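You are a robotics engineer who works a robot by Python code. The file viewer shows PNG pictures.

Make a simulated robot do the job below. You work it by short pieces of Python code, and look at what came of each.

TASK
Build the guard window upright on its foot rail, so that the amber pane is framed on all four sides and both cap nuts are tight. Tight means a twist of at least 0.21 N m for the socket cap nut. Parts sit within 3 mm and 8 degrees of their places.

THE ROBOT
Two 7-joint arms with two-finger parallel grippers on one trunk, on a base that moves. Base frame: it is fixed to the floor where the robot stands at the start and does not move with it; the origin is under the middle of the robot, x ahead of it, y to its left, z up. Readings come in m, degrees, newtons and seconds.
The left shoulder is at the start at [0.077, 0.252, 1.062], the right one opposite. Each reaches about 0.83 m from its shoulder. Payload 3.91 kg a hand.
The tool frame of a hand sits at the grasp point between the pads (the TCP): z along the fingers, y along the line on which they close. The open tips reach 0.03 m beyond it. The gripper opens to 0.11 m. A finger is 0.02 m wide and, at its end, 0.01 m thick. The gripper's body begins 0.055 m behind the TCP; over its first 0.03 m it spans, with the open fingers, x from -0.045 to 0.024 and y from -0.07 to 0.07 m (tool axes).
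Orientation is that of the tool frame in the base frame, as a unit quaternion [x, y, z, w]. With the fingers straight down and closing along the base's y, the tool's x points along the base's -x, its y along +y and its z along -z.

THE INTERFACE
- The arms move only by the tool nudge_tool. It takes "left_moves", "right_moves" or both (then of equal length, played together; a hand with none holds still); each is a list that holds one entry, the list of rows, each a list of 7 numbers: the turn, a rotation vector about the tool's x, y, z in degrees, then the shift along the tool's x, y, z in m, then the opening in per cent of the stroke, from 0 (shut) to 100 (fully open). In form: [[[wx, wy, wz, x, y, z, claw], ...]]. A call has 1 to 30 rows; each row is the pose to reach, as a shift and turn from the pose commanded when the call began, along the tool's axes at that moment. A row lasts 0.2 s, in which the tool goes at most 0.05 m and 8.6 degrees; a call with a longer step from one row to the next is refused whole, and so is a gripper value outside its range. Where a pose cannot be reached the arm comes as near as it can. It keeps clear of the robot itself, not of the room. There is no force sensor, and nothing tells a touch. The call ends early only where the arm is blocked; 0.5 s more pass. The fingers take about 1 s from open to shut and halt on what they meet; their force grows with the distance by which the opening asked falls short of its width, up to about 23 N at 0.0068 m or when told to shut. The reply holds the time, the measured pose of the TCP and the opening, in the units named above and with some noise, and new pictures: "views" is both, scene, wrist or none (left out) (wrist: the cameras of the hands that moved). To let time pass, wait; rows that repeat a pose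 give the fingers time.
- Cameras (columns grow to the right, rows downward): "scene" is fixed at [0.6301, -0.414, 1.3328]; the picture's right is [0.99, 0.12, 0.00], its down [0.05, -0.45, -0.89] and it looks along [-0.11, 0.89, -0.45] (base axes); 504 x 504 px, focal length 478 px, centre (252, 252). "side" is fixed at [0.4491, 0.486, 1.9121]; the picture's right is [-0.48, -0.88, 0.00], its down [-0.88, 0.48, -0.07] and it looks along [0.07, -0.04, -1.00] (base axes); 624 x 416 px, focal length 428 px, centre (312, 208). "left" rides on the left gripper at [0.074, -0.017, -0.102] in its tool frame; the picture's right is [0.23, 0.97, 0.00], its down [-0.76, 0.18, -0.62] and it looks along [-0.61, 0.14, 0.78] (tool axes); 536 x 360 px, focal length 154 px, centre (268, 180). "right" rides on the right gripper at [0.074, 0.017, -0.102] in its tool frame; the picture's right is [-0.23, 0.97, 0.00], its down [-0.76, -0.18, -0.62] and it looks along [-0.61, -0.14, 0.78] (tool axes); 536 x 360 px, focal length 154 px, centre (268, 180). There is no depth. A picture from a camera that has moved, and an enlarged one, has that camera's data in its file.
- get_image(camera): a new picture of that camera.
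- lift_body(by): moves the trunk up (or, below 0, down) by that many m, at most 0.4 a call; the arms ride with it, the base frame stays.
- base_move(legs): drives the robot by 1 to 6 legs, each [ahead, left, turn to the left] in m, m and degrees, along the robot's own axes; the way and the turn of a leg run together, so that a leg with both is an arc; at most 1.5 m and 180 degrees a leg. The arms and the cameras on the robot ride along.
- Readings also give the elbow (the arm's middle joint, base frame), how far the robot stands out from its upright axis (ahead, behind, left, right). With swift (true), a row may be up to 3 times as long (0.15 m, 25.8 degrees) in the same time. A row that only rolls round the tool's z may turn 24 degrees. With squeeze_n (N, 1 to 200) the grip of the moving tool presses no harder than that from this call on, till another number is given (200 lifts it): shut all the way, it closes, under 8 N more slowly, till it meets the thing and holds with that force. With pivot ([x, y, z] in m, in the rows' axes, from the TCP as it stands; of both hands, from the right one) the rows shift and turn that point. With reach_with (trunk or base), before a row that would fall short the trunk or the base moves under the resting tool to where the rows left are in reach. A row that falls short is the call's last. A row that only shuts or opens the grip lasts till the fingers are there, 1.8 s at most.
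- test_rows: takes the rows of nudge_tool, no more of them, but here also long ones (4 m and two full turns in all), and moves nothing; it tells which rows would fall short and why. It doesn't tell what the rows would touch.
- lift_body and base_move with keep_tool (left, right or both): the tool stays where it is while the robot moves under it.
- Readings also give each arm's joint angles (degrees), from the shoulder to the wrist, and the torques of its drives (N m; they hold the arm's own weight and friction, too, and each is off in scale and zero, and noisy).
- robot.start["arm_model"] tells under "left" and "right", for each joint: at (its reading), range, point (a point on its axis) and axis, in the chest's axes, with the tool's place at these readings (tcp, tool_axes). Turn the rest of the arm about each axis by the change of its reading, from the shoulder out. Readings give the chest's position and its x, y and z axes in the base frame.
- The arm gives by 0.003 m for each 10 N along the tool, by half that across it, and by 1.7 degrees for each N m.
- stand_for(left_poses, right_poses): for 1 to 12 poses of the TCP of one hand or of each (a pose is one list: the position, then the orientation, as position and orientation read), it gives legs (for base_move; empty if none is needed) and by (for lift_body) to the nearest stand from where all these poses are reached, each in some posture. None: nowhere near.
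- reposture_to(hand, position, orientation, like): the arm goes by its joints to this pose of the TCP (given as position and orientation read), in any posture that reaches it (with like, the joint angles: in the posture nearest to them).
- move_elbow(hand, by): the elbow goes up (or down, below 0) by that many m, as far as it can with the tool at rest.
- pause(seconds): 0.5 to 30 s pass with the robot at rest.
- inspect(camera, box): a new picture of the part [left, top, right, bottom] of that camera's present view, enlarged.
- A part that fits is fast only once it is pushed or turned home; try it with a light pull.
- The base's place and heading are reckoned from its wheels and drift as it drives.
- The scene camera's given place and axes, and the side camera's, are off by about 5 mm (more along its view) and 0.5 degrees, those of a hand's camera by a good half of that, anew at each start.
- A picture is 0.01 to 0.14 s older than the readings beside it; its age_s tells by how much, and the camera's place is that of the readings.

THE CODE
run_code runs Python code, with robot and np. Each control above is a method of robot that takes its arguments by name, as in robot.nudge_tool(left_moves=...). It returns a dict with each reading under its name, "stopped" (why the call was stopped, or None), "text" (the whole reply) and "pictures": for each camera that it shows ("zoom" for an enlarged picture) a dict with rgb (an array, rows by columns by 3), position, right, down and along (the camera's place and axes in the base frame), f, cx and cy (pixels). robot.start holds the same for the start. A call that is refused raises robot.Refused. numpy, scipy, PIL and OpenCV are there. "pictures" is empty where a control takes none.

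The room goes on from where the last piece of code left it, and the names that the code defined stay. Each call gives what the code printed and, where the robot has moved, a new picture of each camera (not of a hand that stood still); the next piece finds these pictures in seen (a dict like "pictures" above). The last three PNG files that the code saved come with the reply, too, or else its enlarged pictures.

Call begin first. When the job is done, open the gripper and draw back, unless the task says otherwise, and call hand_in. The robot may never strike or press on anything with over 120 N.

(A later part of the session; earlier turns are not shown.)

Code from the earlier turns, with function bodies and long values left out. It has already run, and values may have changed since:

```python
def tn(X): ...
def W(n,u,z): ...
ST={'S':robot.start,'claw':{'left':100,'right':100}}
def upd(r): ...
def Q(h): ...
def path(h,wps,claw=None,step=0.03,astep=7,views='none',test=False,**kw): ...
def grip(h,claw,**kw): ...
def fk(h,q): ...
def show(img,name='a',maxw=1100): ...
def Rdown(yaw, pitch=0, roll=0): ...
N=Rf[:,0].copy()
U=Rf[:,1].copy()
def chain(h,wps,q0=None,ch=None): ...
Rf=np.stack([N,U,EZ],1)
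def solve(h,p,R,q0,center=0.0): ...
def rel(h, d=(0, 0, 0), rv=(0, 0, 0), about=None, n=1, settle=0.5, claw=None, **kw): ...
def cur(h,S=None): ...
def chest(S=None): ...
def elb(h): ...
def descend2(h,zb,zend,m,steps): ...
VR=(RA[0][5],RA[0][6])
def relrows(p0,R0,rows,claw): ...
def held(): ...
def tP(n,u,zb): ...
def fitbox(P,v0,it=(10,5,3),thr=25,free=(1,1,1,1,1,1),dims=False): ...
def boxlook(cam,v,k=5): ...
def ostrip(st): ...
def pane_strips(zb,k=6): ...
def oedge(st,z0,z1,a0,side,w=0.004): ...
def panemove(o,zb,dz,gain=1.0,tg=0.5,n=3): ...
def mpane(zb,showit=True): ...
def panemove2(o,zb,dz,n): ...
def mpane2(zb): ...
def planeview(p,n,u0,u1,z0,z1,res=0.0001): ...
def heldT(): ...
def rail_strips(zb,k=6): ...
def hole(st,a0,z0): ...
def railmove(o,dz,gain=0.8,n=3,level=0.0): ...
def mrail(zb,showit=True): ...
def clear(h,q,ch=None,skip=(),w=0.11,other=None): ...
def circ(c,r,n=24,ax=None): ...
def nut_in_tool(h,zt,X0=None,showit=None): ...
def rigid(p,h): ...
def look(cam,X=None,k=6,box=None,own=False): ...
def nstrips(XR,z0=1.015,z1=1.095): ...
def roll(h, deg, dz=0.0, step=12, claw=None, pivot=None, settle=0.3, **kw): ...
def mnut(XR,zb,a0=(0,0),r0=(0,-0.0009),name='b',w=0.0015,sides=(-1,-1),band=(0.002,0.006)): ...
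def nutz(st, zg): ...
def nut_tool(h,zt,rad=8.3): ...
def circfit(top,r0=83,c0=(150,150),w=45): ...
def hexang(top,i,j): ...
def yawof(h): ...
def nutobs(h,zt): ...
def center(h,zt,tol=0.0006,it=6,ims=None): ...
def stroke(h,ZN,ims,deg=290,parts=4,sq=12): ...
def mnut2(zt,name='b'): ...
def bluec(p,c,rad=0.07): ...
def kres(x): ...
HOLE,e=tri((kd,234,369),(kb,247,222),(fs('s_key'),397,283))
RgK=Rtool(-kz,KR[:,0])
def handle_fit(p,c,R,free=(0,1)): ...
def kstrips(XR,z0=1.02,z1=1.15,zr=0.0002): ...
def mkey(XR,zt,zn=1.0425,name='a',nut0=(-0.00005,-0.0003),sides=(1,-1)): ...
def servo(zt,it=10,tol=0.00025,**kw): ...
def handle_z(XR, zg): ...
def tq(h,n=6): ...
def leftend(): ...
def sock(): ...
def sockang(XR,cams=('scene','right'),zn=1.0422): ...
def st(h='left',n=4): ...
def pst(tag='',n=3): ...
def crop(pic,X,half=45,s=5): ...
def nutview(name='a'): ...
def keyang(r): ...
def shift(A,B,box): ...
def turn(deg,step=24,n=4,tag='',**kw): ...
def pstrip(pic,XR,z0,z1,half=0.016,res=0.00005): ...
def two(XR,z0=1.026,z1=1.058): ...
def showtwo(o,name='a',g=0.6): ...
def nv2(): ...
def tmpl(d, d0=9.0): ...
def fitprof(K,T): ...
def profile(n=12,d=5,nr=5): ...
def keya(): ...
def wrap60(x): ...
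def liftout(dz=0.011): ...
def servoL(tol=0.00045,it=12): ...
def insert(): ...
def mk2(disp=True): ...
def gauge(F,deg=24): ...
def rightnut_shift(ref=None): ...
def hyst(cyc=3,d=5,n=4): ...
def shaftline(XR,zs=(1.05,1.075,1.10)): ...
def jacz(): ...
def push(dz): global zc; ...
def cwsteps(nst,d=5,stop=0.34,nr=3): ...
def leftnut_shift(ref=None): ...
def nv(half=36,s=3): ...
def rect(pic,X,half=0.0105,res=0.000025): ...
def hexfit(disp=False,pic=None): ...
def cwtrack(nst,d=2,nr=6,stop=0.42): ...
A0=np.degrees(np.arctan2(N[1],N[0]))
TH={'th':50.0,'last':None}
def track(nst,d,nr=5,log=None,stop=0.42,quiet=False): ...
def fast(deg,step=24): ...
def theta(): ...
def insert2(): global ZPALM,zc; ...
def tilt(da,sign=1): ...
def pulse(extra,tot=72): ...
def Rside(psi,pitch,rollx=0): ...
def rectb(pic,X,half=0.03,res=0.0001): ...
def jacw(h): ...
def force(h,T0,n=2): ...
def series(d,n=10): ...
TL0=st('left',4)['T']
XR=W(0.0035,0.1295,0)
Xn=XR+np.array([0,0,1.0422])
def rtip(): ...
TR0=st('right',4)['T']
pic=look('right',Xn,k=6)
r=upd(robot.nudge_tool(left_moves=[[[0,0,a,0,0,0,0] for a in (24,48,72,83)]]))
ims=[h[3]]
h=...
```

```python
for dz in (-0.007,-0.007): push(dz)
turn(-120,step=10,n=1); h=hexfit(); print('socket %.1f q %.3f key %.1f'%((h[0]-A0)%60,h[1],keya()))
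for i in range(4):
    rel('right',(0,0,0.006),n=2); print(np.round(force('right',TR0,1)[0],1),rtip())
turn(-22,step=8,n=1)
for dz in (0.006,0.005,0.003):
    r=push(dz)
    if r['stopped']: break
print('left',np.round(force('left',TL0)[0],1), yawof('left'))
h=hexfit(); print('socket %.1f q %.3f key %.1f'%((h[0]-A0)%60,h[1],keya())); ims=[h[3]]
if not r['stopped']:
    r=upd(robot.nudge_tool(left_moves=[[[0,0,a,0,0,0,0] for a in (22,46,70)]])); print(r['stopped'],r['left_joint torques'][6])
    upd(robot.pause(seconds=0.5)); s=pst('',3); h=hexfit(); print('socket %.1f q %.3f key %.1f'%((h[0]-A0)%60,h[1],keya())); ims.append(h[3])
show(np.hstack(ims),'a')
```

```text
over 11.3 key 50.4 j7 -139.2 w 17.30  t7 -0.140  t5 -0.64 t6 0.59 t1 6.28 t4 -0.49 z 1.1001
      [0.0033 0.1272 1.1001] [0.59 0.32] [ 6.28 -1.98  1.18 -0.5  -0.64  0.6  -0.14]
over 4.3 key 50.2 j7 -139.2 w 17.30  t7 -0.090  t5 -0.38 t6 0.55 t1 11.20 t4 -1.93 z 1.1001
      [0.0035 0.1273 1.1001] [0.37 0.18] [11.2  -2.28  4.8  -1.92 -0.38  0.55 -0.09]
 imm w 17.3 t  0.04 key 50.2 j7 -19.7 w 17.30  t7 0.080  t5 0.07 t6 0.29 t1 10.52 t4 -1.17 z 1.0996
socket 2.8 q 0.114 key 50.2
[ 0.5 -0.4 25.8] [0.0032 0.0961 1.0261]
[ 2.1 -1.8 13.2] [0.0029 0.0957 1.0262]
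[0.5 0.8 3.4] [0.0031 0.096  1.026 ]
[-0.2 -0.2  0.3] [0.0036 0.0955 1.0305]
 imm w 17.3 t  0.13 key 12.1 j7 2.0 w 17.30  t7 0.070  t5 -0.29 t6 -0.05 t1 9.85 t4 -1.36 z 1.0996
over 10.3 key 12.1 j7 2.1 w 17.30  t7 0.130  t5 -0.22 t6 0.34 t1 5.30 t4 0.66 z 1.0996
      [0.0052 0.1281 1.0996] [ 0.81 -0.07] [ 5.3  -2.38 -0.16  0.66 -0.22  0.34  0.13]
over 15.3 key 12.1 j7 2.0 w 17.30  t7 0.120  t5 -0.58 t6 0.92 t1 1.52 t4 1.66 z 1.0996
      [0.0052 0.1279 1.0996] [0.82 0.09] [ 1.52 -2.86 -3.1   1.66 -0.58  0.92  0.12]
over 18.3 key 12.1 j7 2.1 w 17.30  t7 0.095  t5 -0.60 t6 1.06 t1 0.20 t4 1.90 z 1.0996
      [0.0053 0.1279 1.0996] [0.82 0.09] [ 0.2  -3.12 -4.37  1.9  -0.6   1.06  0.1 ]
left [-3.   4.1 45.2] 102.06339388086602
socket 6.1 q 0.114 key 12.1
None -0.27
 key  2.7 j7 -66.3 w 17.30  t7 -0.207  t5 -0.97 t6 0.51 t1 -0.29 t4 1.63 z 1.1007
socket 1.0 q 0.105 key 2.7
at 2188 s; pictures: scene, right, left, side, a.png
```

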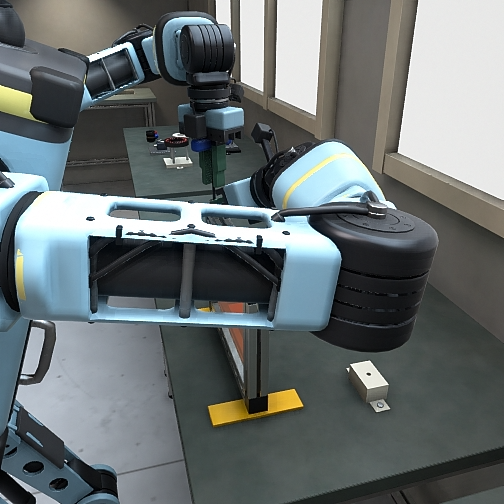

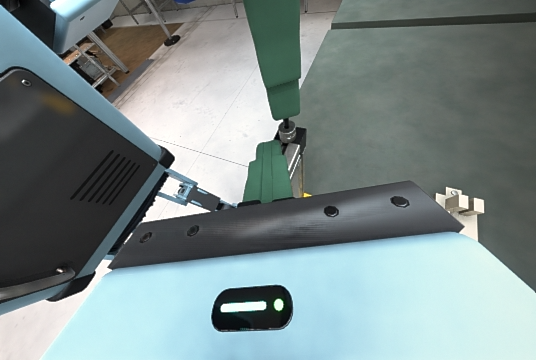

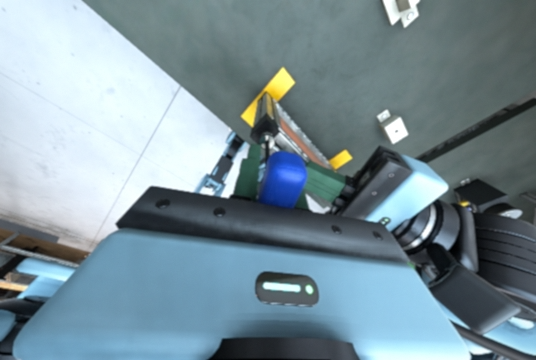

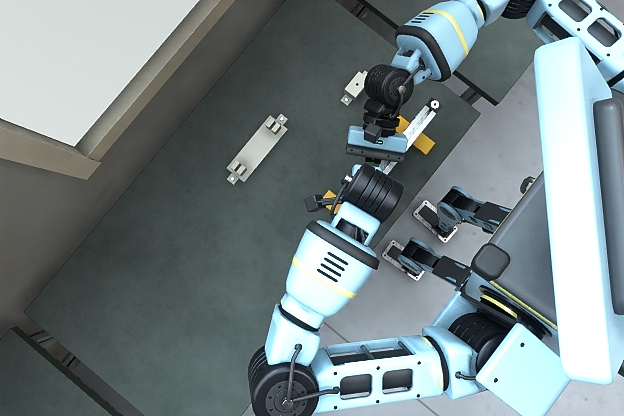

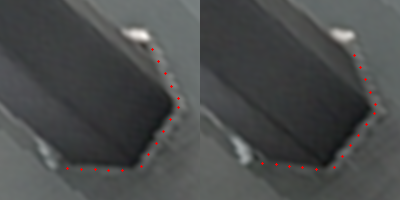

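```python
ims=[h[3]]
for rep_ in range(2):
    for dz in (-0.007,-0.007): push(dz)
    turn(-132,step=11,n=1)
    for dz in (0.006,0.005,0.003):
        r=push(dz)
        if r['stopped']: break
    if r['stopped']: break
    print('left',np.round(force('left',TL0)[0],1), yawof('left'))
    r=upd(robot.nudge_tool(left_moves=[[[0,0,a,0,0,0,0] for a in (18,42,66,90,114,132)]])); print(r['stopped'],r['left_joint torques'][6])
    upd(robot.pause(seconds=0.5)); s=pst('',3); h=hexfit(); print('socket %.1f q %.3f key %.1f'%((h[0]-A0)%60,h[1],keya())); ims.append(h[3])
    if r['stopped']: break
show(np.hstack(ims),'a')
```

```text
over 11.3 key  2.7 j7 -66.4 w 17.30  t7 -0.100  t5 -0.70 t6 -0.11 t1 5.15 t4 0.18 z 1.1007
      [0.0054 0.1275 1.1007] [ 0.71 -0.16] [ 5.15 -1.84 -0.62  0.18 -0.7  -0.11 -0.1 ]
over 4.3 key  2.4 j7 -66.5 w 17.30  t7 -0.040  t5 -0.76 t6 0.07 t1 10.54 t4 -2.04 z 1.1007
      [0.0057 0.1274 1.1007] [ 0.47 -0.07] [10.54 -1.6   4.02 -2.04 -0.76  0.07 -0.04]
 imm w 17.3 t  0.17 key 14.2 j7 64.3 w 17.30  t7 0.090  t5 -0.44 t6 0.63 t1 10.63 t4 -2.03 z 1.1001
over 10.3 key 14.3 j7 64.4 w 17.30  t7 0.170  t5 -0.54 t6 1.02 t1 5.10 t4 -0.04 z 1.1011
      [0.0051 0.1282 1.1001] [0.69 0.25] [ 5.1  -2.8  -0.26 -0.04 -0.54  1.02  0.17]
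over 15.3 key 14.3 j7 64.3 w 17.30  t7 0.135  t5 -0.69 t6 1.01 t1 1.44 t4 1.51 z 1.1011
      [0.0047 0.1288 1.1011] [0.8  0.21] [ 1.44 -2.91 -3.16  1.51 -0.69  1.01  0.14]
over 18.3 key 14.2 j7 64.4 w 17.30  t7 0.140  t5 -0.69 t6 1.19 t1 -0.94 t4 2.33 z 1.1010
      [0.0047 0.1287 1.1011] [0.84 0.32] [-0.94 -3.24 -4.84  2.34 -0.7   1.18  0.14]
left [-3.6  5.  48.4] 164.19821370744947
None -0.16
 key  2.7 j7 -66.9 w 17.30  t7 -0.163  t5 -1.16 t6 0.59 t1 0.34 t4 1.54 z 1.1010
socket 52.3 q 0.111 key 2.7
over 11.3 key  2.7 j7 -66.7 w 17.30  t7 -0.110  t5 -0.34 t6 0.35 t1 5.48 t4 0.21 z 1.1010
      [0.0045 0.1284 1.101 ] [ 0.7  -0.05] [ 5.48 -2.35  0.19  0.21 -0.34  0.36 -0.11]
over 4.3 key  2.4 j7 -67.0 w 17.30  t7 -0.030  t5 -0.83 t6 0.08 t1 10.29 t4 -1.93 z 1.1010
      [0.0047 0.129  1.101 ] [ 0.25 -0.21] [10.28 -1.6   3.82 -1.93 -0.83  0.08 -0.03]
 imm w 17.3 t  0.17 key 14.2 j7 63.2 w 17.30  t7 0.150  t5 -0.62 t6 0.19 t1 10.43 t4 -2.46 z 1.1009
over 10.3 key 14.2 j7 63.2 w 17.30  t7 0.115  t5 -0.79 t6 0.51 t1 5.98 t4 -0.33 z 1.1009
      [0.006  0.1288 1.1009] [ 0.58 -0.08] [ 5.98 -2.78  0.41 -0.32 -0.79  0.5   0.12]
over 15.3 key 14.3 j7 63.3 w 17.30  t7 0.130  t5 -0.81 t6 0.79 t1 1.36 t4 1.33 z 1.1009
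      [0.0058 0.1284 1.1009] [ 0.65 -0.22] [ 1.36 -3.32 -3.22  1.33 -0.82  0.78  0.13]
over 18.3 key 14.3 j7 63.4 w 17.30  t7 0.140  t5 -0.85 t6 0.98 t1 -0.28 t4 1.94 z 1.0995
      [0.0044 0.1281 1.0995] [ 0.83 -0.04] [-0.28 -3.54 -4.38  1.94 -0.85  0.98  0.14]
left [-4.3  4.2 46.1] 164.32091613988314
None -0.22
 key  2.6 j7 -67.0 w 17.30  t7 -0.150  t5 -1.11 t6 0.53 t1 -0.38 t4 1.71 z 1.1005
socket 52.8 q 0.107 key 2.6
at 2224 s; pictures: scene, side, a.png
```

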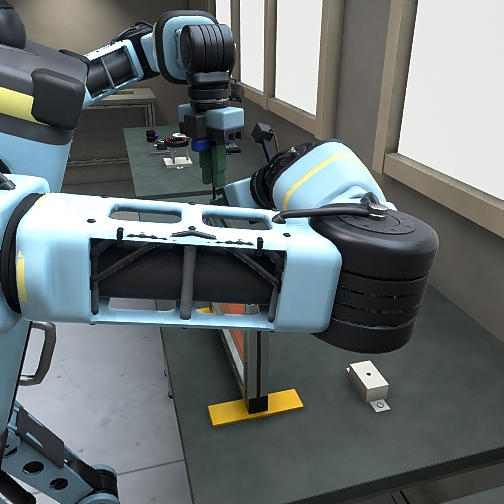

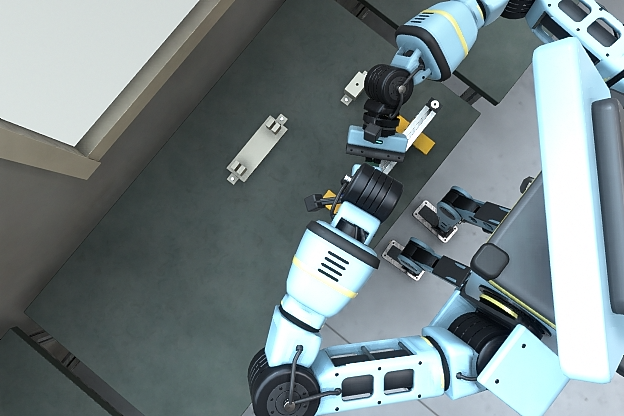

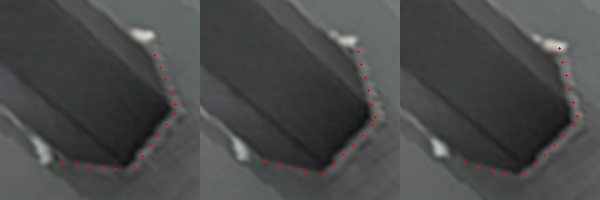

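```python
for dz in (-0.007,-0.007): push(dz)
turn(-132,step=11,n=1)
TR0=st('right',3)['T']
for i in range(10):
    r=rel('right',(0,0,-0.003))
    F,s=force('right',TR0)
    if F[2]>35 or np.abs(F[:2]).max()>8: break
print('tip',rtip(),'F',np.round(F,1))
for dz in (0.006,0.005,0.003):
    r=push(dz)
    if r['stopped']: break
print('left',np.round(force('left',TL0)[0],1),'right',np.round(force('right',TR0)[0],1), yawof('left'))
if not r['stopped']:
    r=upd(robot.nudge_tool(left_moves=[[[0,0,a,0,0,0,0] for a in (18,42,66,90,114,132)]])); print(r['stopped'],r['left_joint torques'][6])
    upd(robot.pause(seconds=0.5)); s=pst('',3); h=hexfit(); print('socket %.1f q %.3f key %.1f'%((h[0]-A0)%60,h[1],keya())); ims.append(h[3])
show(np.hstack(ims),'a')
```

```text
over 11.3 key  2.3 j7 -67.2 w 17.30  t7 -0.070  t5 -0.97 t6 0.07 t1 5.66 t4 -0.64 z 1.1005
      [0.0049 0.1271 1.1005] [ 0.59 -0.18] [ 5.66 -1.9   0.26 -0.64 -0.98  0.06 -0.07]
over 4.3 key  2.3 j7 -67.6 w 17.30  t7 0.025  t5 -0.98 t6 -0.32 t1 10.41 t4 -2.27 z 1.1000
      [0.0053 0.1276 1.1   ] [ 0.36 -0.2 ] [10.42 -1.21  3.5  -2.26 -0.98 -0.32  0.02]
 imm w 17.3 t  0.15 key 14.1 j7 63.9 w 17.30  t7 0.130  t5 -0.02 t6 0.47 t1 9.63 t4 -1.10 z 1.1001
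tip [0.0033 0.0975 1.0249] F [-0.5  1.5 40. ]
over 10.3 key 14.3 j7 63.6 w 17.30  t7 0.090  t5 0.12 t6 0.78 t1 5.50 t4 0.66 z 1.1001
      [0.0051 0.1277 1.1001] [ 0.73 -0.01] [ 5.5  -3.16  0.04  0.66  0.12  0.78  0.09]
over 15.3 key 14.3 j7 63.8 w 17.30  t7 0.095  t5 0.08 t6 1.10 t1 1.73 t4 1.90 z 1.1001
      [0.0049 0.1274 1.1001] [1.02 0.14] [ 1.72 -3.5  -2.66  1.9   0.08  1.1   0.1 ]
over 18.3 key 14.3 j7 63.8 w 17.30  t7 0.075  t5 0.10 t6 1.26 t1 0.12 t4 2.61 z 1.0995
      [0.0044 0.1272 1.0995] [1.02 0.14] [ 0.12 -3.67 -3.8   2.61  0.1   1.26  0.08]
left [ 0.   6.2 44.3] right [ 0.3  0.5 38.7] 164.31888277629335
None -0.11
 key  2.5 j7 -67.1 w 17.30  t7 -0.027  t5 -0.19 t6 0.78 t1 -0.66 t4 2.45 z 1.0994
socket 48.5 q 0.113 key 2.5
at 2260 s; pictures: scene, right, side, a.png
```

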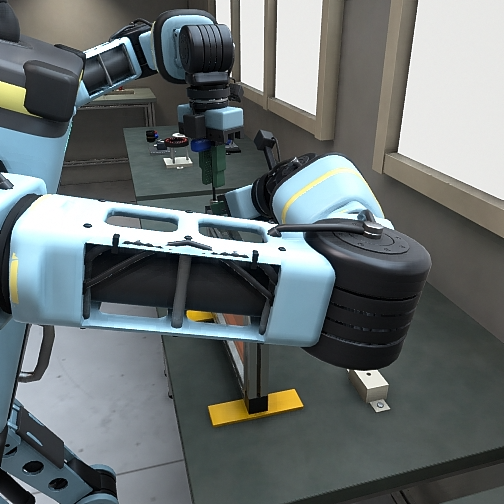

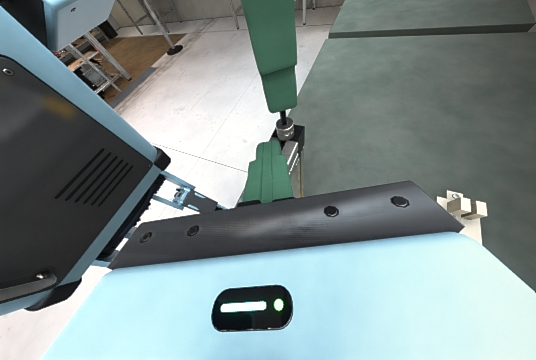

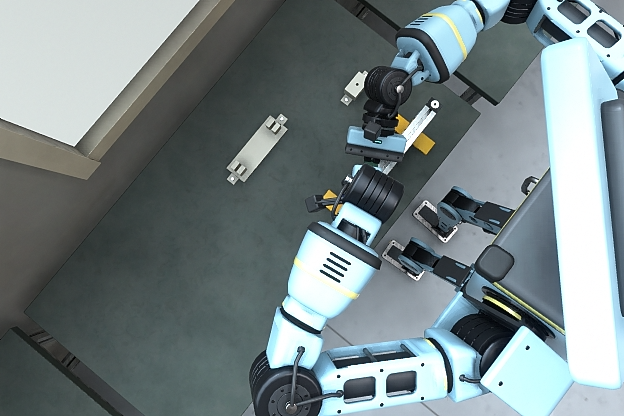

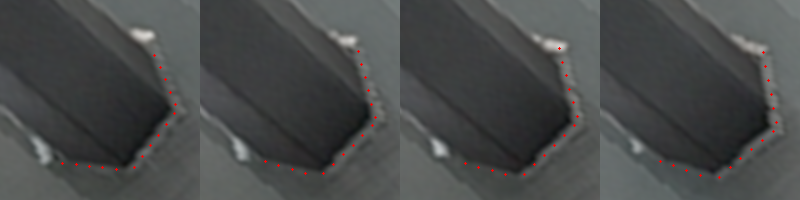

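```python
for dz in (-0.007,-0.007): push(dz)
turn(-126,step=11,n=1)
for dz in (0.006,0.005,0.0035):
    r=push(dz)
    if r['stopped']: break
print('left',np.round(force('left',TL0)[0],1),'right',np.round(force('right',TR0)[0],1), yawof('left'))
if not r['stopped']:
    r=upd(robot.nudge_tool(left_moves=[[[0,0,a,0,0,0,0] for a in (18,42,66,90,114,138)]])); print(r['stopped'],r['left_joint torques'][6])
    upd(robot.pause(seconds=0.5)); s=pst('',3); h=hexfit(); print('socket %.1f q %.3f key %.1f'%((h[0]-A0)%60,h[1],keya())); ims.append(h[3])
if not r['stopped']:
    for dz in (-0.007,-0.007): push(dz)
show(np.hstack(ims),'a')
```

```text
over 11.3 key  2.5 j7 -67.2 w 17.30  t7 -0.005  t5 -0.18 t6 0.21 t1 5.59 t4 0.27 z 1.0995
      [0.004  0.1274 1.0995] [ 0.92 -0.03] [ 5.59 -1.8   0.2   0.27 -0.18  0.21 -0.  ]
over 4.3 key  2.5 j7 -67.4 w 17.30  t7 0.025  t5 -0.09 t6 -0.24 t1 10.41 t4 -1.38 z 1.1009
      [0.0049 0.129  1.1009] [ 0.83 -0.27] [10.41 -1.44  3.98 -1.38 -0.08 -0.24  0.02]
 imm w 17.3 t  0.15 key  8.0 j7 57.4 w 17.30  t7 0.110  t5 0.68 t6 -0.08 t1 10.96 t4 -1.01 z 1.1010
over 10.3 key  7.9 j7 57.5 w 17.30  t7 0.130  t5 0.60 t6 0.48 t1 5.95 t4 1.04 z 1.1004
      [0.0048 0.1285 1.101 ] [1.28 0.1 ] [ 5.95 -2.78  0.52  1.04  0.6   0.48  0.13]
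over 15.3 key  8.0 j7 57.5 w 17.30  t7 0.115  t5 0.11 t6 0.94 t1 2.20 t4 2.04 z 1.0999
      [0.0051 0.1269 1.0999] [1.15 0.4 ] [ 2.2  -3.34 -2.22  2.04  0.11  0.94  0.12]
over 18.8 key  8.0 j7 57.5 w 17.30  t7 0.115  t5 -0.03 t6 0.90 t1 -0.78 t4 2.92 z 1.0998
      [0.005  0.1269 1.0998] [1.21 0.25] [-0.78 -3.49 -4.73  2.92 -0.02  0.9   0.12]
left [-0.6  4.1 47.4] right [ 0.9  0.5 38.1] 158.00725613541613
None -0.22
 key 50.7 j7 -79.4 w 17.30  t7 -0.173  t5 -0.57 t6 0.78 t1 -0.20 t4 2.04 z 1.0997
socket 48.4 q 0.106 key 50.7
over 11.8 key 50.5 j7 -79.4 w 17.30  t7 -0.135  t5 -0.26 t6 0.48 t1 4.86 t4 0.80 z 1.0998
      [0.0052 0.1267 1.0998] [0.92 0.1 ] [ 4.86 -2.64 -0.08  0.8  -0.26  0.48 -0.14]
over 4.8 key 50.5 j7 -79.4 w 17.30  t7 -0.010  t5 0.15 t6 0.36 t1 10.18 t4 -0.89 z 1.0998
      [0.0052 0.1269 1.0998] [0.81 0.33] [10.18 -2.52  4.14 -0.88  0.15  0.36 -0.01]
at 2283 s; pictures: scene, left, side, a.png
```

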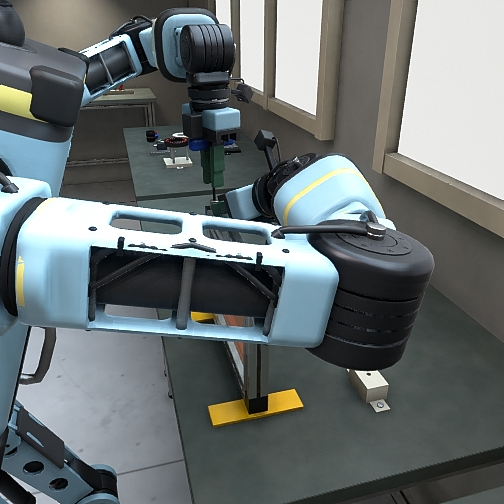

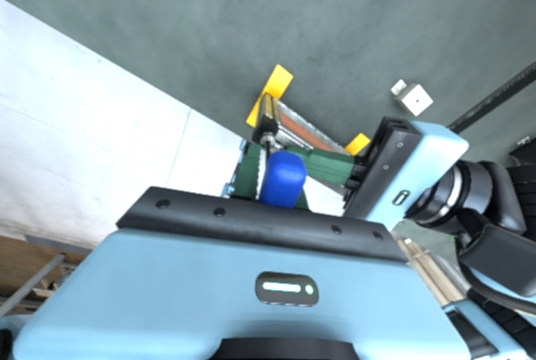

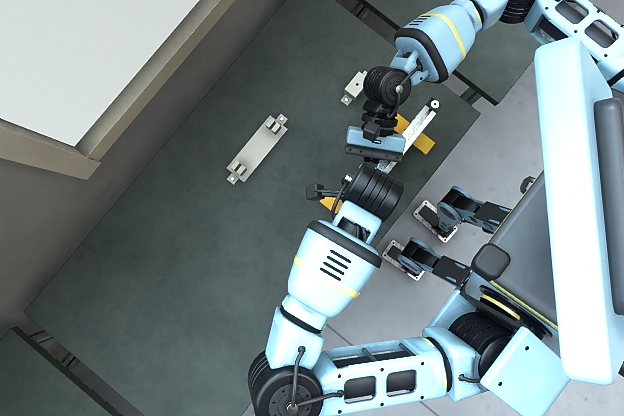

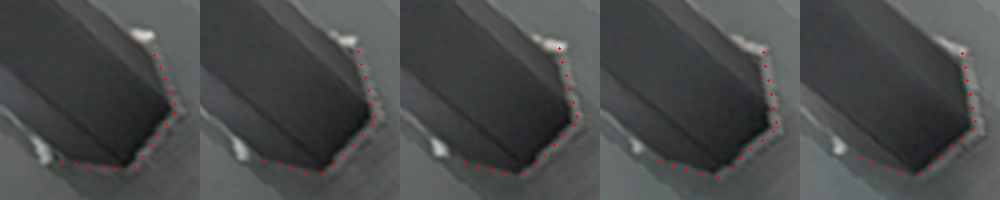

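```python
push(-0.003)
for i in range(5):
    rel('right',(0,0,0.006),n=2)
print(np.round(force('right',TR0,1)[0],1),rtip())
push(-0.0015); liftout(0.012)
pic=look('right',Xn,k=6); show(rectb(pic,Xn,0.02,0.00007),'a'); print(sockang(XR,cams=('right',))[0],tn(cur('left')[0]))
rel('left',(0,0,0.03),n=2)
back=[(W(0.04,0.04,1.10),Rside(60,28)),(W(0.10,-0.05,1.12),Rside(64,26)),(W(0.15,-0.17,1.11),Rside(72,20,-12)),(W(0.16,-0.30,1.08),VR[1]),(W(0.15,-0.36,1.06),VR[1])]
chain('right',back); print(path('right',back,test=True))
```

```text
over 1.8 key 50.4 j7 -79.7 w 17.30  t7 0.030  t5 0.18 t6 -0.22 t1 13.39 t4 -2.03 z 1.0999
      [0.0053 0.1275 1.0999] [0.57 0.11] [13.39 -1.67  6.08 -2.03  0.18 -0.22  0.03]
[-0.5 -0.6 -0.1] [0.0067 0.0948 1.0372]
over 0.3 key 50.2 j7 -79.9 w 17.30  t7 0.000  t5 -0.69 t6 -0.33 t1 13.47 t4 -3.13 z 1.1019
      [0.0048 0.1269 1.1019] [ 0.23 -0.12] [13.48 -1.27  5.85 -3.13 -0.69 -0.32  0.  ]
[np.float64(46.0)] [0.0055 0.1285 1.1114]
[108.  22. -87.  98. -42.  50. -61.] minmargin 42 err 0.0000 elb [ 0.03 -0.4   1.18] wr [ 0.12 -0.11  1.19]
[106.  33. -83.  94. -37.  61. -67.] minmargin 46 err 0.0000 elb [ 0.01 -0.46  1.18] wr [ 0.17 -0.2   1.2 ]
[ 98.  46. -75.  89. -33.  69. -87.] minmargin 46 err 0.0000 elb [-0.04 -0.52  1.15] wr [ 0.21 -0.34  1.17]
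[  88.   55.  -68.   78.  -25.   84. -116.] minmargin 31 err 0.0000 elb [-0.09 -0.56  1.12] wr [ 0.21 -0.48  1.12]
[  85.   59.  -68.   73.  -24.   92. -121.] minmargin 23 err 0.0000 elb [-0.11 -0.58  1.12] wr [ 0.2  -0.54  1.1 ]
every row is in reach
at 2298 s; pictures: scene, right, left, side, a.png
```

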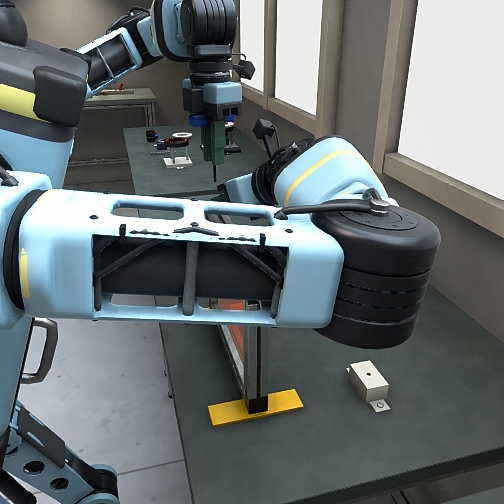

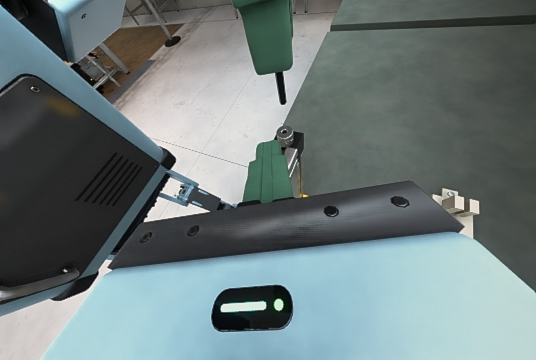

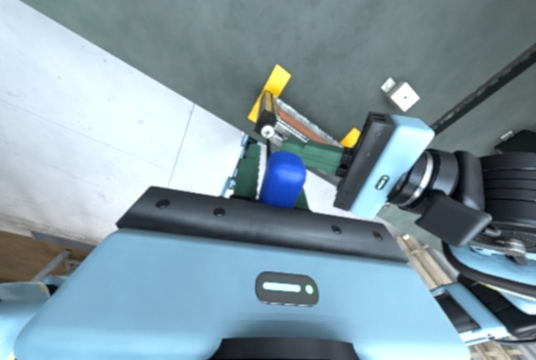

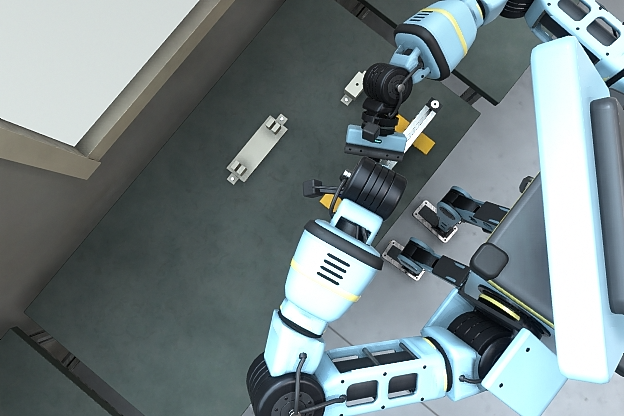

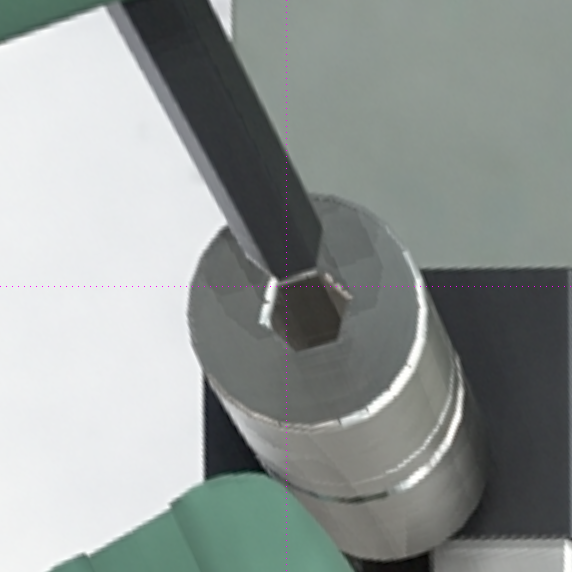

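```python
path('right',back[:1],claw=0,step=0.02); path('right',back[1:],claw=100); upd(robot.pause(seconds=0.5))
print(elb('right'), np.round(HOLE,4), np.round(tn(HOLE),4), np.round(Rf.T@RgK,2))
print(yawof('left'),Q('left'))
Hn=tn(HOLE)
wpsK=[(W(0.10,0.05,1.16),Rdown(-125)),(W(0.19,-0.10,1.14),Rdown(-90)),(W(Hn[0],Hn[1],1.0),Rdown(-90)),(W(Hn[0],Hn[1],0.91),Rdown(-90)),(W(Hn[0],Hn[1],0.868),Rdown(-90))]
q=Q('left')
def segdist(q):
    o=fk('left',q); c,Rc=chest(); P=np.array([tn(c+Rc@x) for x in o[2]])
    e,w=P[3],P[5]; best=9
    for t in np.linspace(0,1,21):
        x=e+(w-e)*t; d=np.hypot(max(abs(x[0]-0.007)-0.015,0),np.hypot(max(abs(x[1]+0.005)-0.15,0),max(x[2]-1.042,0))); best=min(best,d)
    return np.round(e,3),np.round(w,3),round(best,3)
for p_,R_ in wpsK:
    q,err=solve('left',p_,R_,q); print(np.round(q),'%.4f'%err,segdist(q))
print(path('left',wpsK,test=True))
```

```text
right err [-0.0028 -0.0004  0.0014] [ 0.2016 -0.3082 -0.038 ]
right err [-0.0015 -0.0013 -0.0015] [0.0743 0.1481 0.0448]
[-0.1069 -0.5802  1.1214] [0.7399 0.2018 0.8317] [ 0.1911 -0.1445  0.8317] [[-0.01  1.   -0.01]
 [ 1.    0.01  0.03]
 [ 0.03 -0.01 -1.  ]]
20.104607597087536 [133.9  47.2 -89.5 126.3 113.  -94.8 -80.8]
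[135.  28. -94. 101. 113. -93. -54.] 0.0000 (array([-0.024,  0.331,  1.32 ]), array([0.1 , 0.05, 1.35]), np.float64(0.297))
[ 131.   -4. -100.   58.  113.  -92.  -31.] 0.0000 (array([0.01 , 0.149, 1.306]), array([ 0.19, -0.1 ,  1.33]), np.float64(0.264))
[ 119.  -11. -106.   54.  107.  -81.  -29.] 0.0000 (array([0.019, 0.109, 1.231]), array([ 0.191, -0.145,  1.19 ]), np.float64(0.183))
[ 110.  -13. -111.   50.  103.  -74.  -30.] 0.0000 (array([0.019, 0.099, 1.179]), array([ 0.191, -0.145,  1.1  ]), np.float64(0.123))
[ 105.  -15. -113.   46.  102.  -71.  -31.] 0.0001 (array([0.013, 0.09 , 1.152]), array([ 0.191, -0.145,  1.058]), np.float64(0.093))
every row is in reach
at 2304 s; pictures: scene, right, side
```

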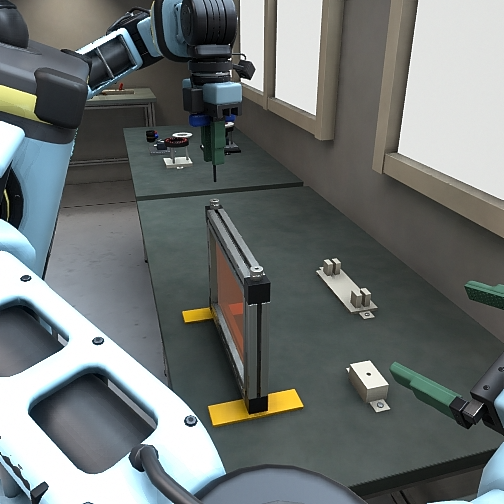

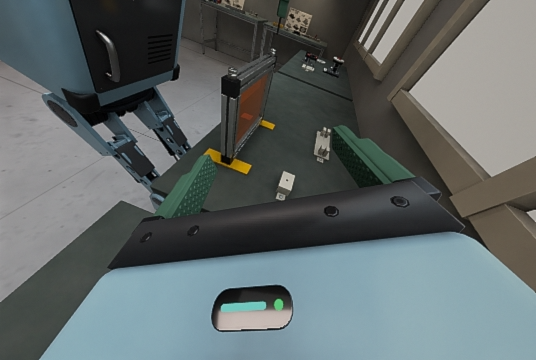

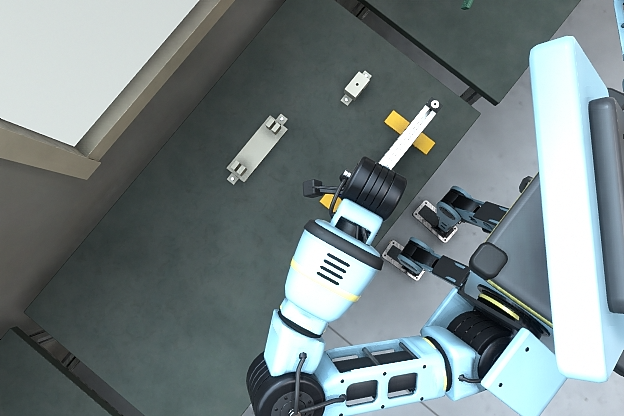

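```python
def elbgeom(q,dz=0):
    o=fk('left',q); c,Rc=chest(); P=np.array([tn(c+Rc@x) for x in o[2]])+np.array([0,0,dz])
    s_,e,w=P[1],P[3],P[5]
    def dist(a,b):
        return min(np.hypot(max(abs(x[0]-0.007)-0.015,0),np.hypot(max(abs(x[1]+0.005)-0.15,0),max(x[2]-1.042,0))) for x in [a+(b-a)*t for t in np.linspace(0,1,21)])
    return np.round(s_,3),np.round(e,3),round(dist(s_,e),3),round(dist(e,w),3)
qb=q.copy()
for dz in (0,0.04,0.07):
    for d3 in (-40,-20,0,20,40,60):
        q0=qb.copy(); q0[2]+=d3; q0[4]-=d3
        qq,err=solve('left',W(Hn[0],Hn[1],0.872-dz),Rdown(-90),q0)
        print(dz,d3,np.round(qq),'%.4f'%err,elbgeom(qq,dz))
print(ST['S']['trunk travel left (down, up)'])
```

```text
0 -40 [ 117.  -23. -144.   46.  139.  -58.  -40.] 0.0001 (array([-0.302,  0.194,  1.193]), array([0.002, 0.054, 1.204]), np.float64(0.161), np.float64(0.117))
0 -20 [ 112.  -18. -128.   46.  120.  -64.  -34.] 0.0000 (array([-0.302,  0.194,  1.193]), array([0.011, 0.075, 1.183]), np.float64(0.141), np.float64(0.111))
0 0 [ 106.  -14. -113.   46.  102.  -71.  -31.] 0.0000 (array([-0.302,  0.194,  1.193]), array([0.014, 0.09 , 1.155]), np.float64(0.113), np.float64(0.096))
0 20 [ 99. -13. -97.  46.  85. -79. -31.] 0.0000 (array([-0.302,  0.194,  1.193]), array([0.011, 0.099, 1.124]), np.float64(0.082), np.float64(0.074))
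0 40 [ 91. -13. -80.  46.  67. -87. -33.] 0.0000 (array([-0.302,  0.194,  1.193]), array([0.002, 0.098, 1.091]), np.float64(0.049), np.float64(0.046))
0 60 [ 84. -15. -65.  47.  50. -93. -37.] 0.0001 (array([-0.302,  0.194,  1.193]), array([-0.012,  0.088,  1.064]), np.float64(0.022), np.float64(0.022))
0.04 -40 [ 109.  -23. -142.   40.  133.  -59.  -40.] 0.0024 (array([-0.302,  0.194,  1.233]), array([0.   , 0.053, 1.204]), np.float64(0.162), np.float64(0.117))
0.04 -20 [ 106.  -20. -130.   40.  119.  -63.  -36.] 0.0000 (array([-0.302,  0.194,  1.233]), array([0.004, 0.065, 1.19 ]), np.float64(0.148), np.float64(0.112))
0.04 0 [ 101.  -17. -115.   40.  101.  -69.  -34.] 0.0001 (array([-0.302,  0.194,  1.233]), array([0.005, 0.078, 1.168]), np.float64(0.126), np.float64(0.101))
0.04 20 [ 95. -15. -99.  40.  83. -75. -34.] 0.0001 (array([-0.302,  0.194,  1.233]), array([0.001, 0.085, 1.142]), np.float64(0.1), np.float64(0.084))
0.04 40 [ 88. -15. -82.  40.  65. -82. -36.] 0.0000 (array([-0.302,  0.194,  1.233]), array([-0.008,  0.085,  1.116]), np.float64(0.074), np.float64(0.064))
0.04 60 [ 82. -17. -66.  40.  48. -88. -39.] 0.0000 (array([-0.302,  0.194,  1.233]), array([-0.021,  0.078,  1.094]), np.float64(0.053), np.float64(0.045))
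0.07 -40 [ 102.  -23. -139.   33.  127.  -60.  -41.] 0.0087 (array([-0.302,  0.194,  1.263]), array([-0.006,  0.052,  1.199]), np.float64(0.157), np.float64(0.114))
0.07 -20 [ 101.  -22. -131.   33.  118.  -62.  -39.] 0.0000 (array([-0.302,  0.194,  1.263]), array([-0.006,  0.054,  1.192]), np.float64(0.15), np.float64(0.11))
0.07 0 [  96.  -19. -116.   33.  100.  -67.  -38.] 0.0000 (array([-0.302,  0.194,  1.263]), array([-0.006,  0.064,  1.175]), np.float64(0.133), np.float64(0.101))
0.07 20 [  91.  -18. -100.   33.   83.  -73.  -37.] 0.0000 (array([-0.302,  0.194,  1.263]), array([-0.01 ,  0.07 ,  1.156]), np.float64(0.114), np.float64(0.09))
0.07 40 [ 86. -18. -83.  33.  64. -78. -39.] 0.0000 (array([-0.302,  0.194,  1.263]), array([-0.018,  0.07 ,  1.137]), np.float64(0.095), np.float64(0.076))
0.07 60 [ 81. -19. -67.  33.  48. -83. -42.] 0.0000 (array([-0.302,  0.194,  1.263]), array([-0.028,  0.065,  1.121]), np.float64(0.081), np.float64(0.063))
[-0.451, 0.063]
at 2304 s; pictures: none, as the robot has not moved
```

```python
path('left',wpsK[:2],claw=0); print(elb('left'),Q('left'))
path('left',wpsK[2:3],claw=0); print(elb('left'),Q('left'))
r=upd(robot.move_elbow(hand='left',by=0.04)); print(elb('left'),Q('left'),r['stopped'])
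path('left',[(W(Hn[0],Hn[1],0.935),Rdown(-90))],claw=0,step=0.02); upd(robot.pause(seconds=0.5))
print(elb('left'),Q('left'),elbgeom(Q('left')),tn(cur('left')[0]))
```

```text
left err [-0.0027  0.0016  0.0024] [-0.1923 -0.285   0.0294]
[0.0119 0.1526 1.298 ] [129.   -3.  -95.9  58.6 109.6 -93.7 -29.8]
left err [ 0.0021 -0.002  -0.0002] [-0.1282 -0.19    0.0294]
[0.0173 0.1054 1.2276] [ 116.2  -11.7 -104.3   51.7  104.8  -81.6  -29.7]
[0.0098 0.0944 1.2555] [ 122.6  -13.9 -116.7   51.7  119.   -75.4  -32.4] None
left err [-0.0021  0.0005  0.0013] [0.1923 0.285  0.0294]
[0.011  0.0921 1.2143] [ 115.7  -14.4 -118.5   50.7  114.4  -71.5  -31.6] (array([-0.304,  0.195,  1.197]), array([0.014, 0.093, 1.215]), np.float64(0.171), np.float64(0.151)) [ 0.189  -0.1434  0.9362]
at 2311 s; pictures: scene, left, side
```

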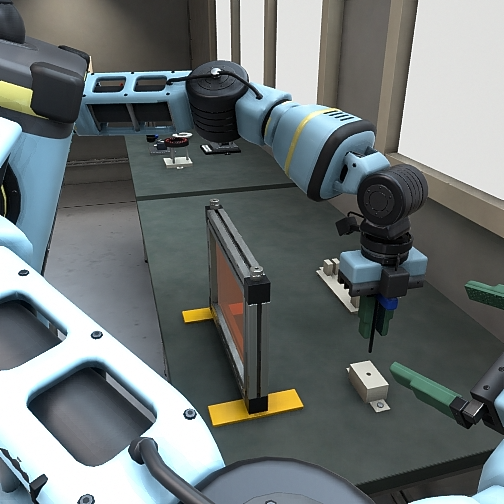

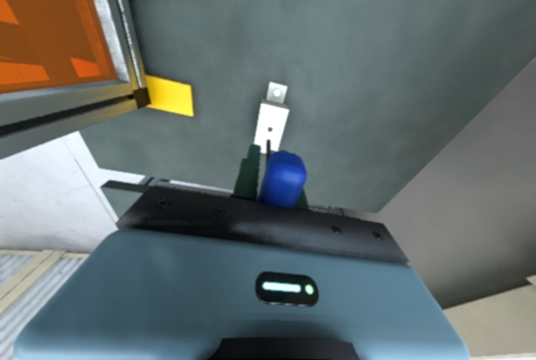

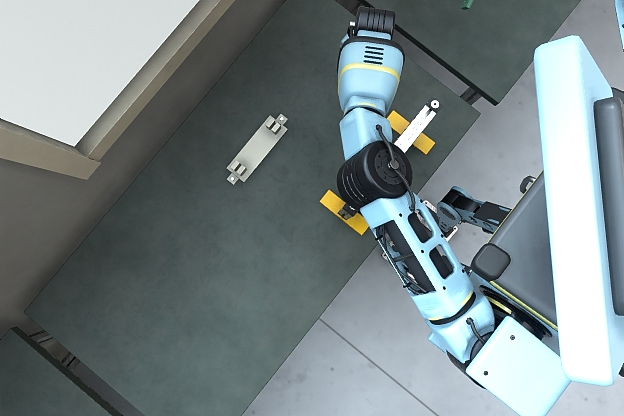

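```python
path('left',[(W(Hn[0],Hn[1],0.900),Rdown(-90))],claw=0,step=0.012); upd(robot.pause(seconds=0.5))
print(elb('left'),elbgeom(Q('left')),tn(cur('left')[0]))
XH=W(Hn[0],Hn[1],0)
def holeviews():
    ims=[];E=[]
    for cam in ('scene','right','left'):
        pic=look(cam,XH+np.array([0,0,0.836]),k=6)
        im,a,z,e=pstrip(pic,XH.copy(),0.817,0.853,half=0.011)
        v=(255*(im/255)**0.7).astype(np.uint8).copy(); v[::10,len(a)//2]=(255,0,255); ims.append(v); E.append(np.round([e@N,e@U],3))
    print(E); return np.hstack(ims)
show(holeviews(),'a',maxw=1400)
```

```text
[0.0155 0.0873 1.1857] (array([-0.302,  0.194,  1.193]), array([0.015, 0.089, 1.187]), np.float64(0.145), np.float64(0.124)) [ 0.1918 -0.1454  0.9014]
[array([ 0.844, -0.536]), array([ 0.992, -0.13 ]), array([-0.973, -0.229])]
at 2313 s; pictures: scene, left, side, a.png
```

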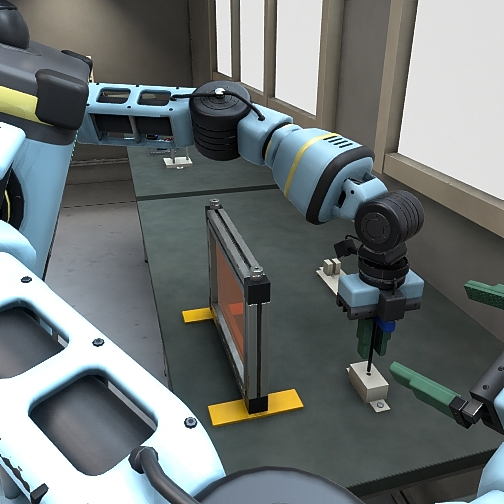

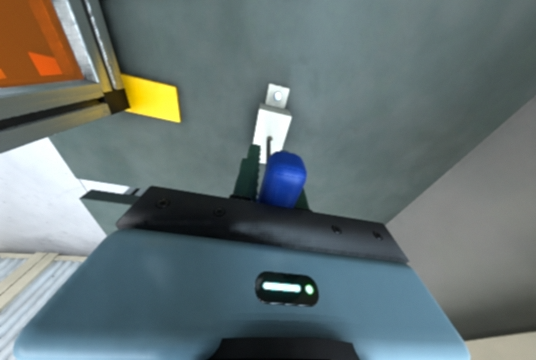

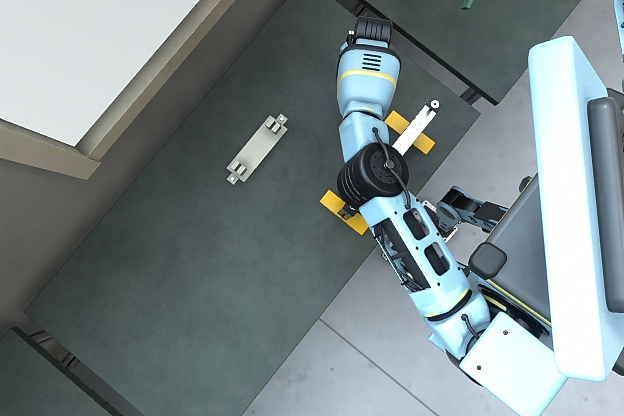

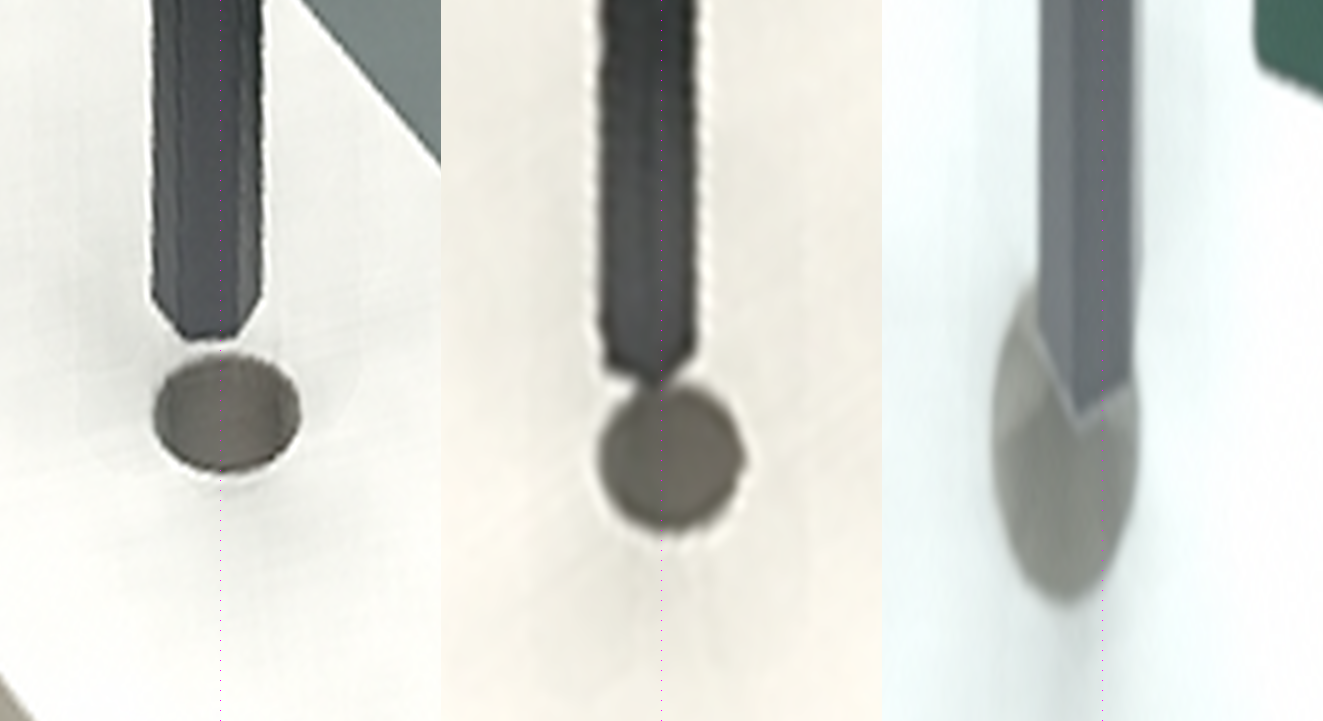

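```python
rel('left',(0.0008,-0.0001,-0.002))
print(tn(cur('left')[0])); show(holeviews(),'a',maxw=1400)
```

```text
[ 0.1912 -0.1447  0.8983]
[array([ 0.844, -0.536]), array([ 0.992, -0.129]), array([-0.978, -0.21 ])]
at 2314 s; pictures: scene, side, a.png
```

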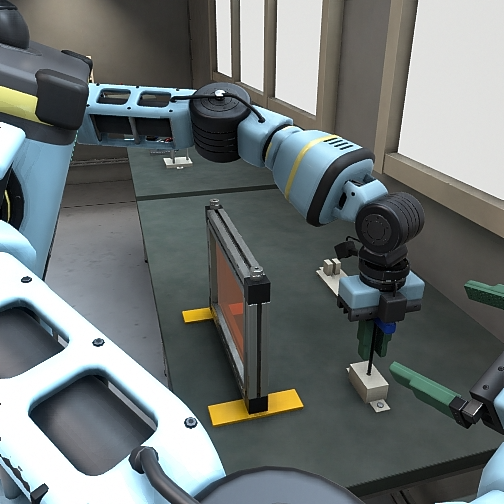

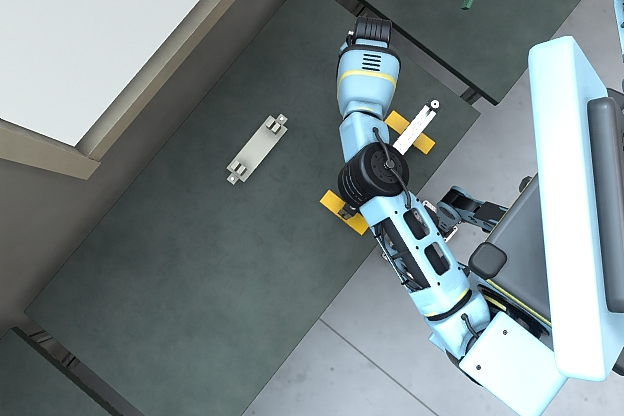

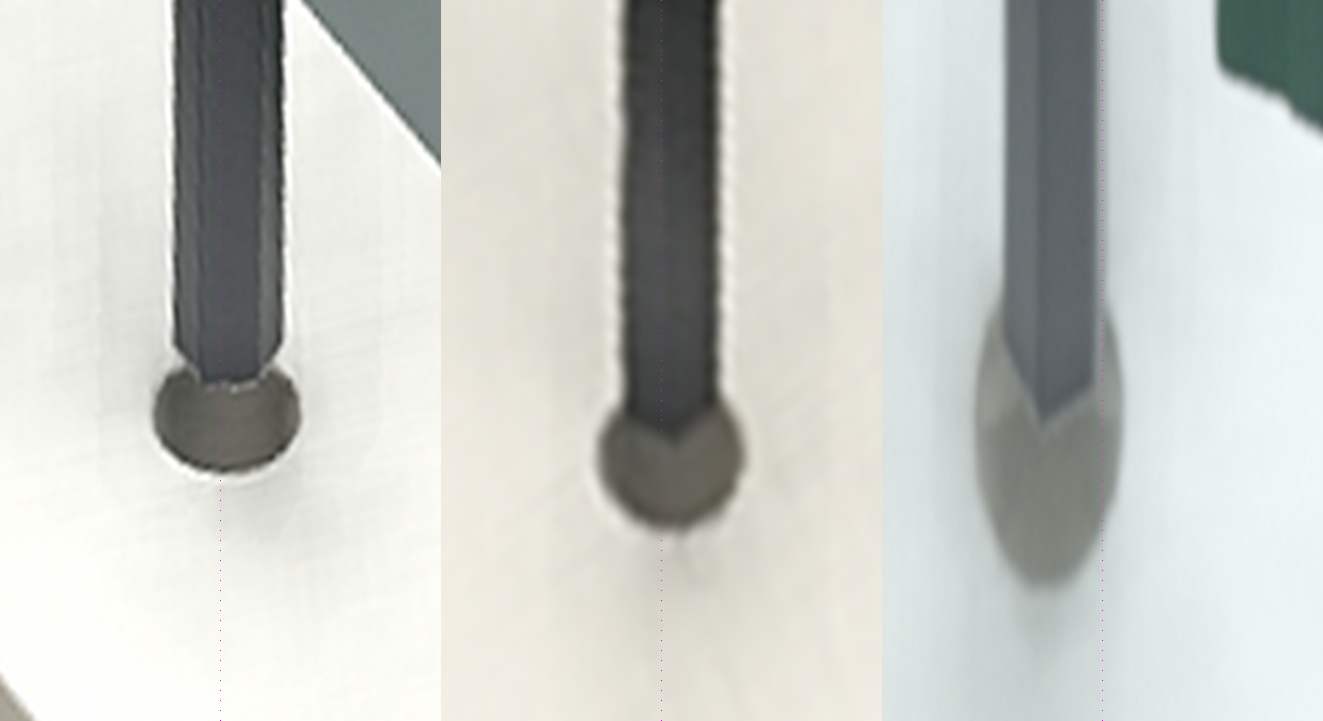

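```python
TL0=st('left',3)['T']
for i in range(11):
    z=tn(cur('left')[0])[2]
    if z<0.8695: break
    rel('left',(0,0,-min(0.003,z-0.868)))
    F,s=force('left',TL0); print(np.round(tn(cur('left')[0]),4),np.round(F,1),elbgeom(Q('left'))[3])
    if F[2]>5 or np.abs(F[:2]).max()>6: break
show(look('scene',XH+np.array([0,0,0.87]),k=4)['rgb'],'a')
```

```text
[ 0.1929 -0.1469  0.8948] [ 0.2 -0.1 -0.3] 0.12
[ 0.1931 -0.1455  0.8922] [0.2 0.  0.1] 0.117
[ 0.1928 -0.145   0.8883] [0.2 0.1 0.2] 0.115
[ 0.1933 -0.145   0.8858] [0.2 0.  0. ] 0.113
[ 0.1929 -0.1456  0.8823] [0.1 0.2 0.6] 0.111
[ 0.1922 -0.1454  0.8804] [0.3 0.1 0.1] 0.108
[ 0.1936 -0.1452  0.8772] [ 0.3 -0.1  0.1] 0.106
[ 0.1942 -0.1467  0.8746] [0.3 0.  0.2] 0.104
[ 0.1938 -0.1449  0.8719] [0.4 0.1 0.5] 0.102
[ 0.1924 -0.145   0.8673] [0.5 0.3 0.5] 0.1
at 2336 s; pictures: scene, left, side, a.png
```

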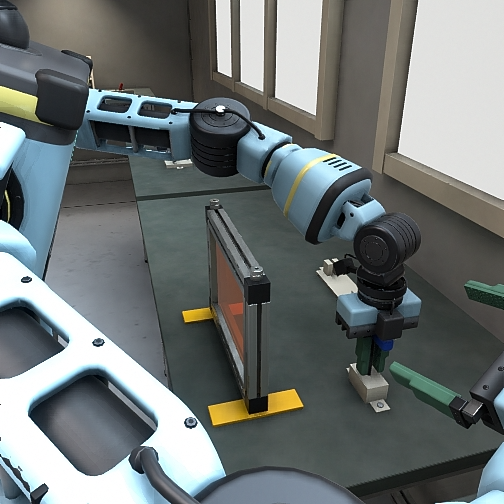

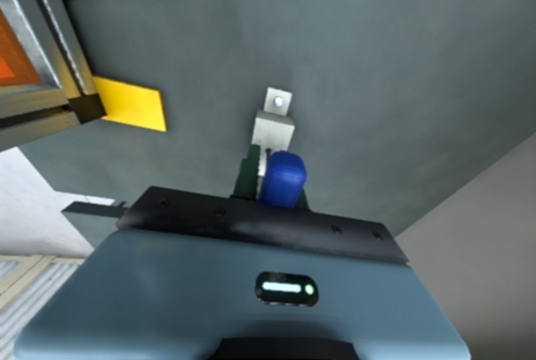

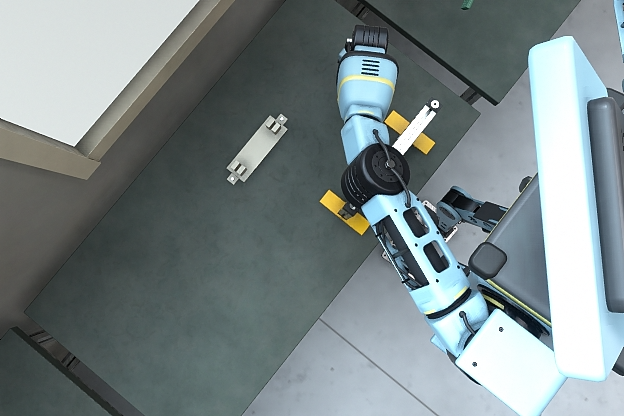

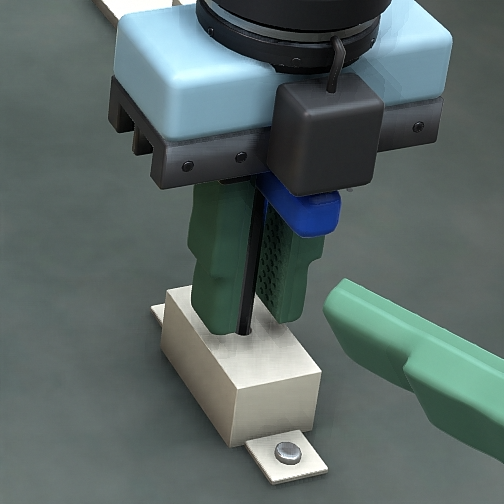

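```python
print(grip('left',19)); upd(robot.pause(seconds=0.5)); print(grip('left',55))
upd(robot.pause(seconds=0.5))
a1=look('scene',XH+np.array([0,0,0.88]),k=4)['rgb']
rel('left',(0,0,0.05),n=5); rel('left',(0,0,0.08),n=4)
print(tn(cur('left')[0]),elb('left'))
show(np.hstack([a1,look('scene',XH+np.array([0,0,0.88]),k=4)['rgb']]),'a')
```

```text
0.0209
0.0601
[ 0.1931 -0.146   0.9975] [0.0143 0.1009 1.2362]
at 2342 s; pictures: scene, left, side, a.png
```

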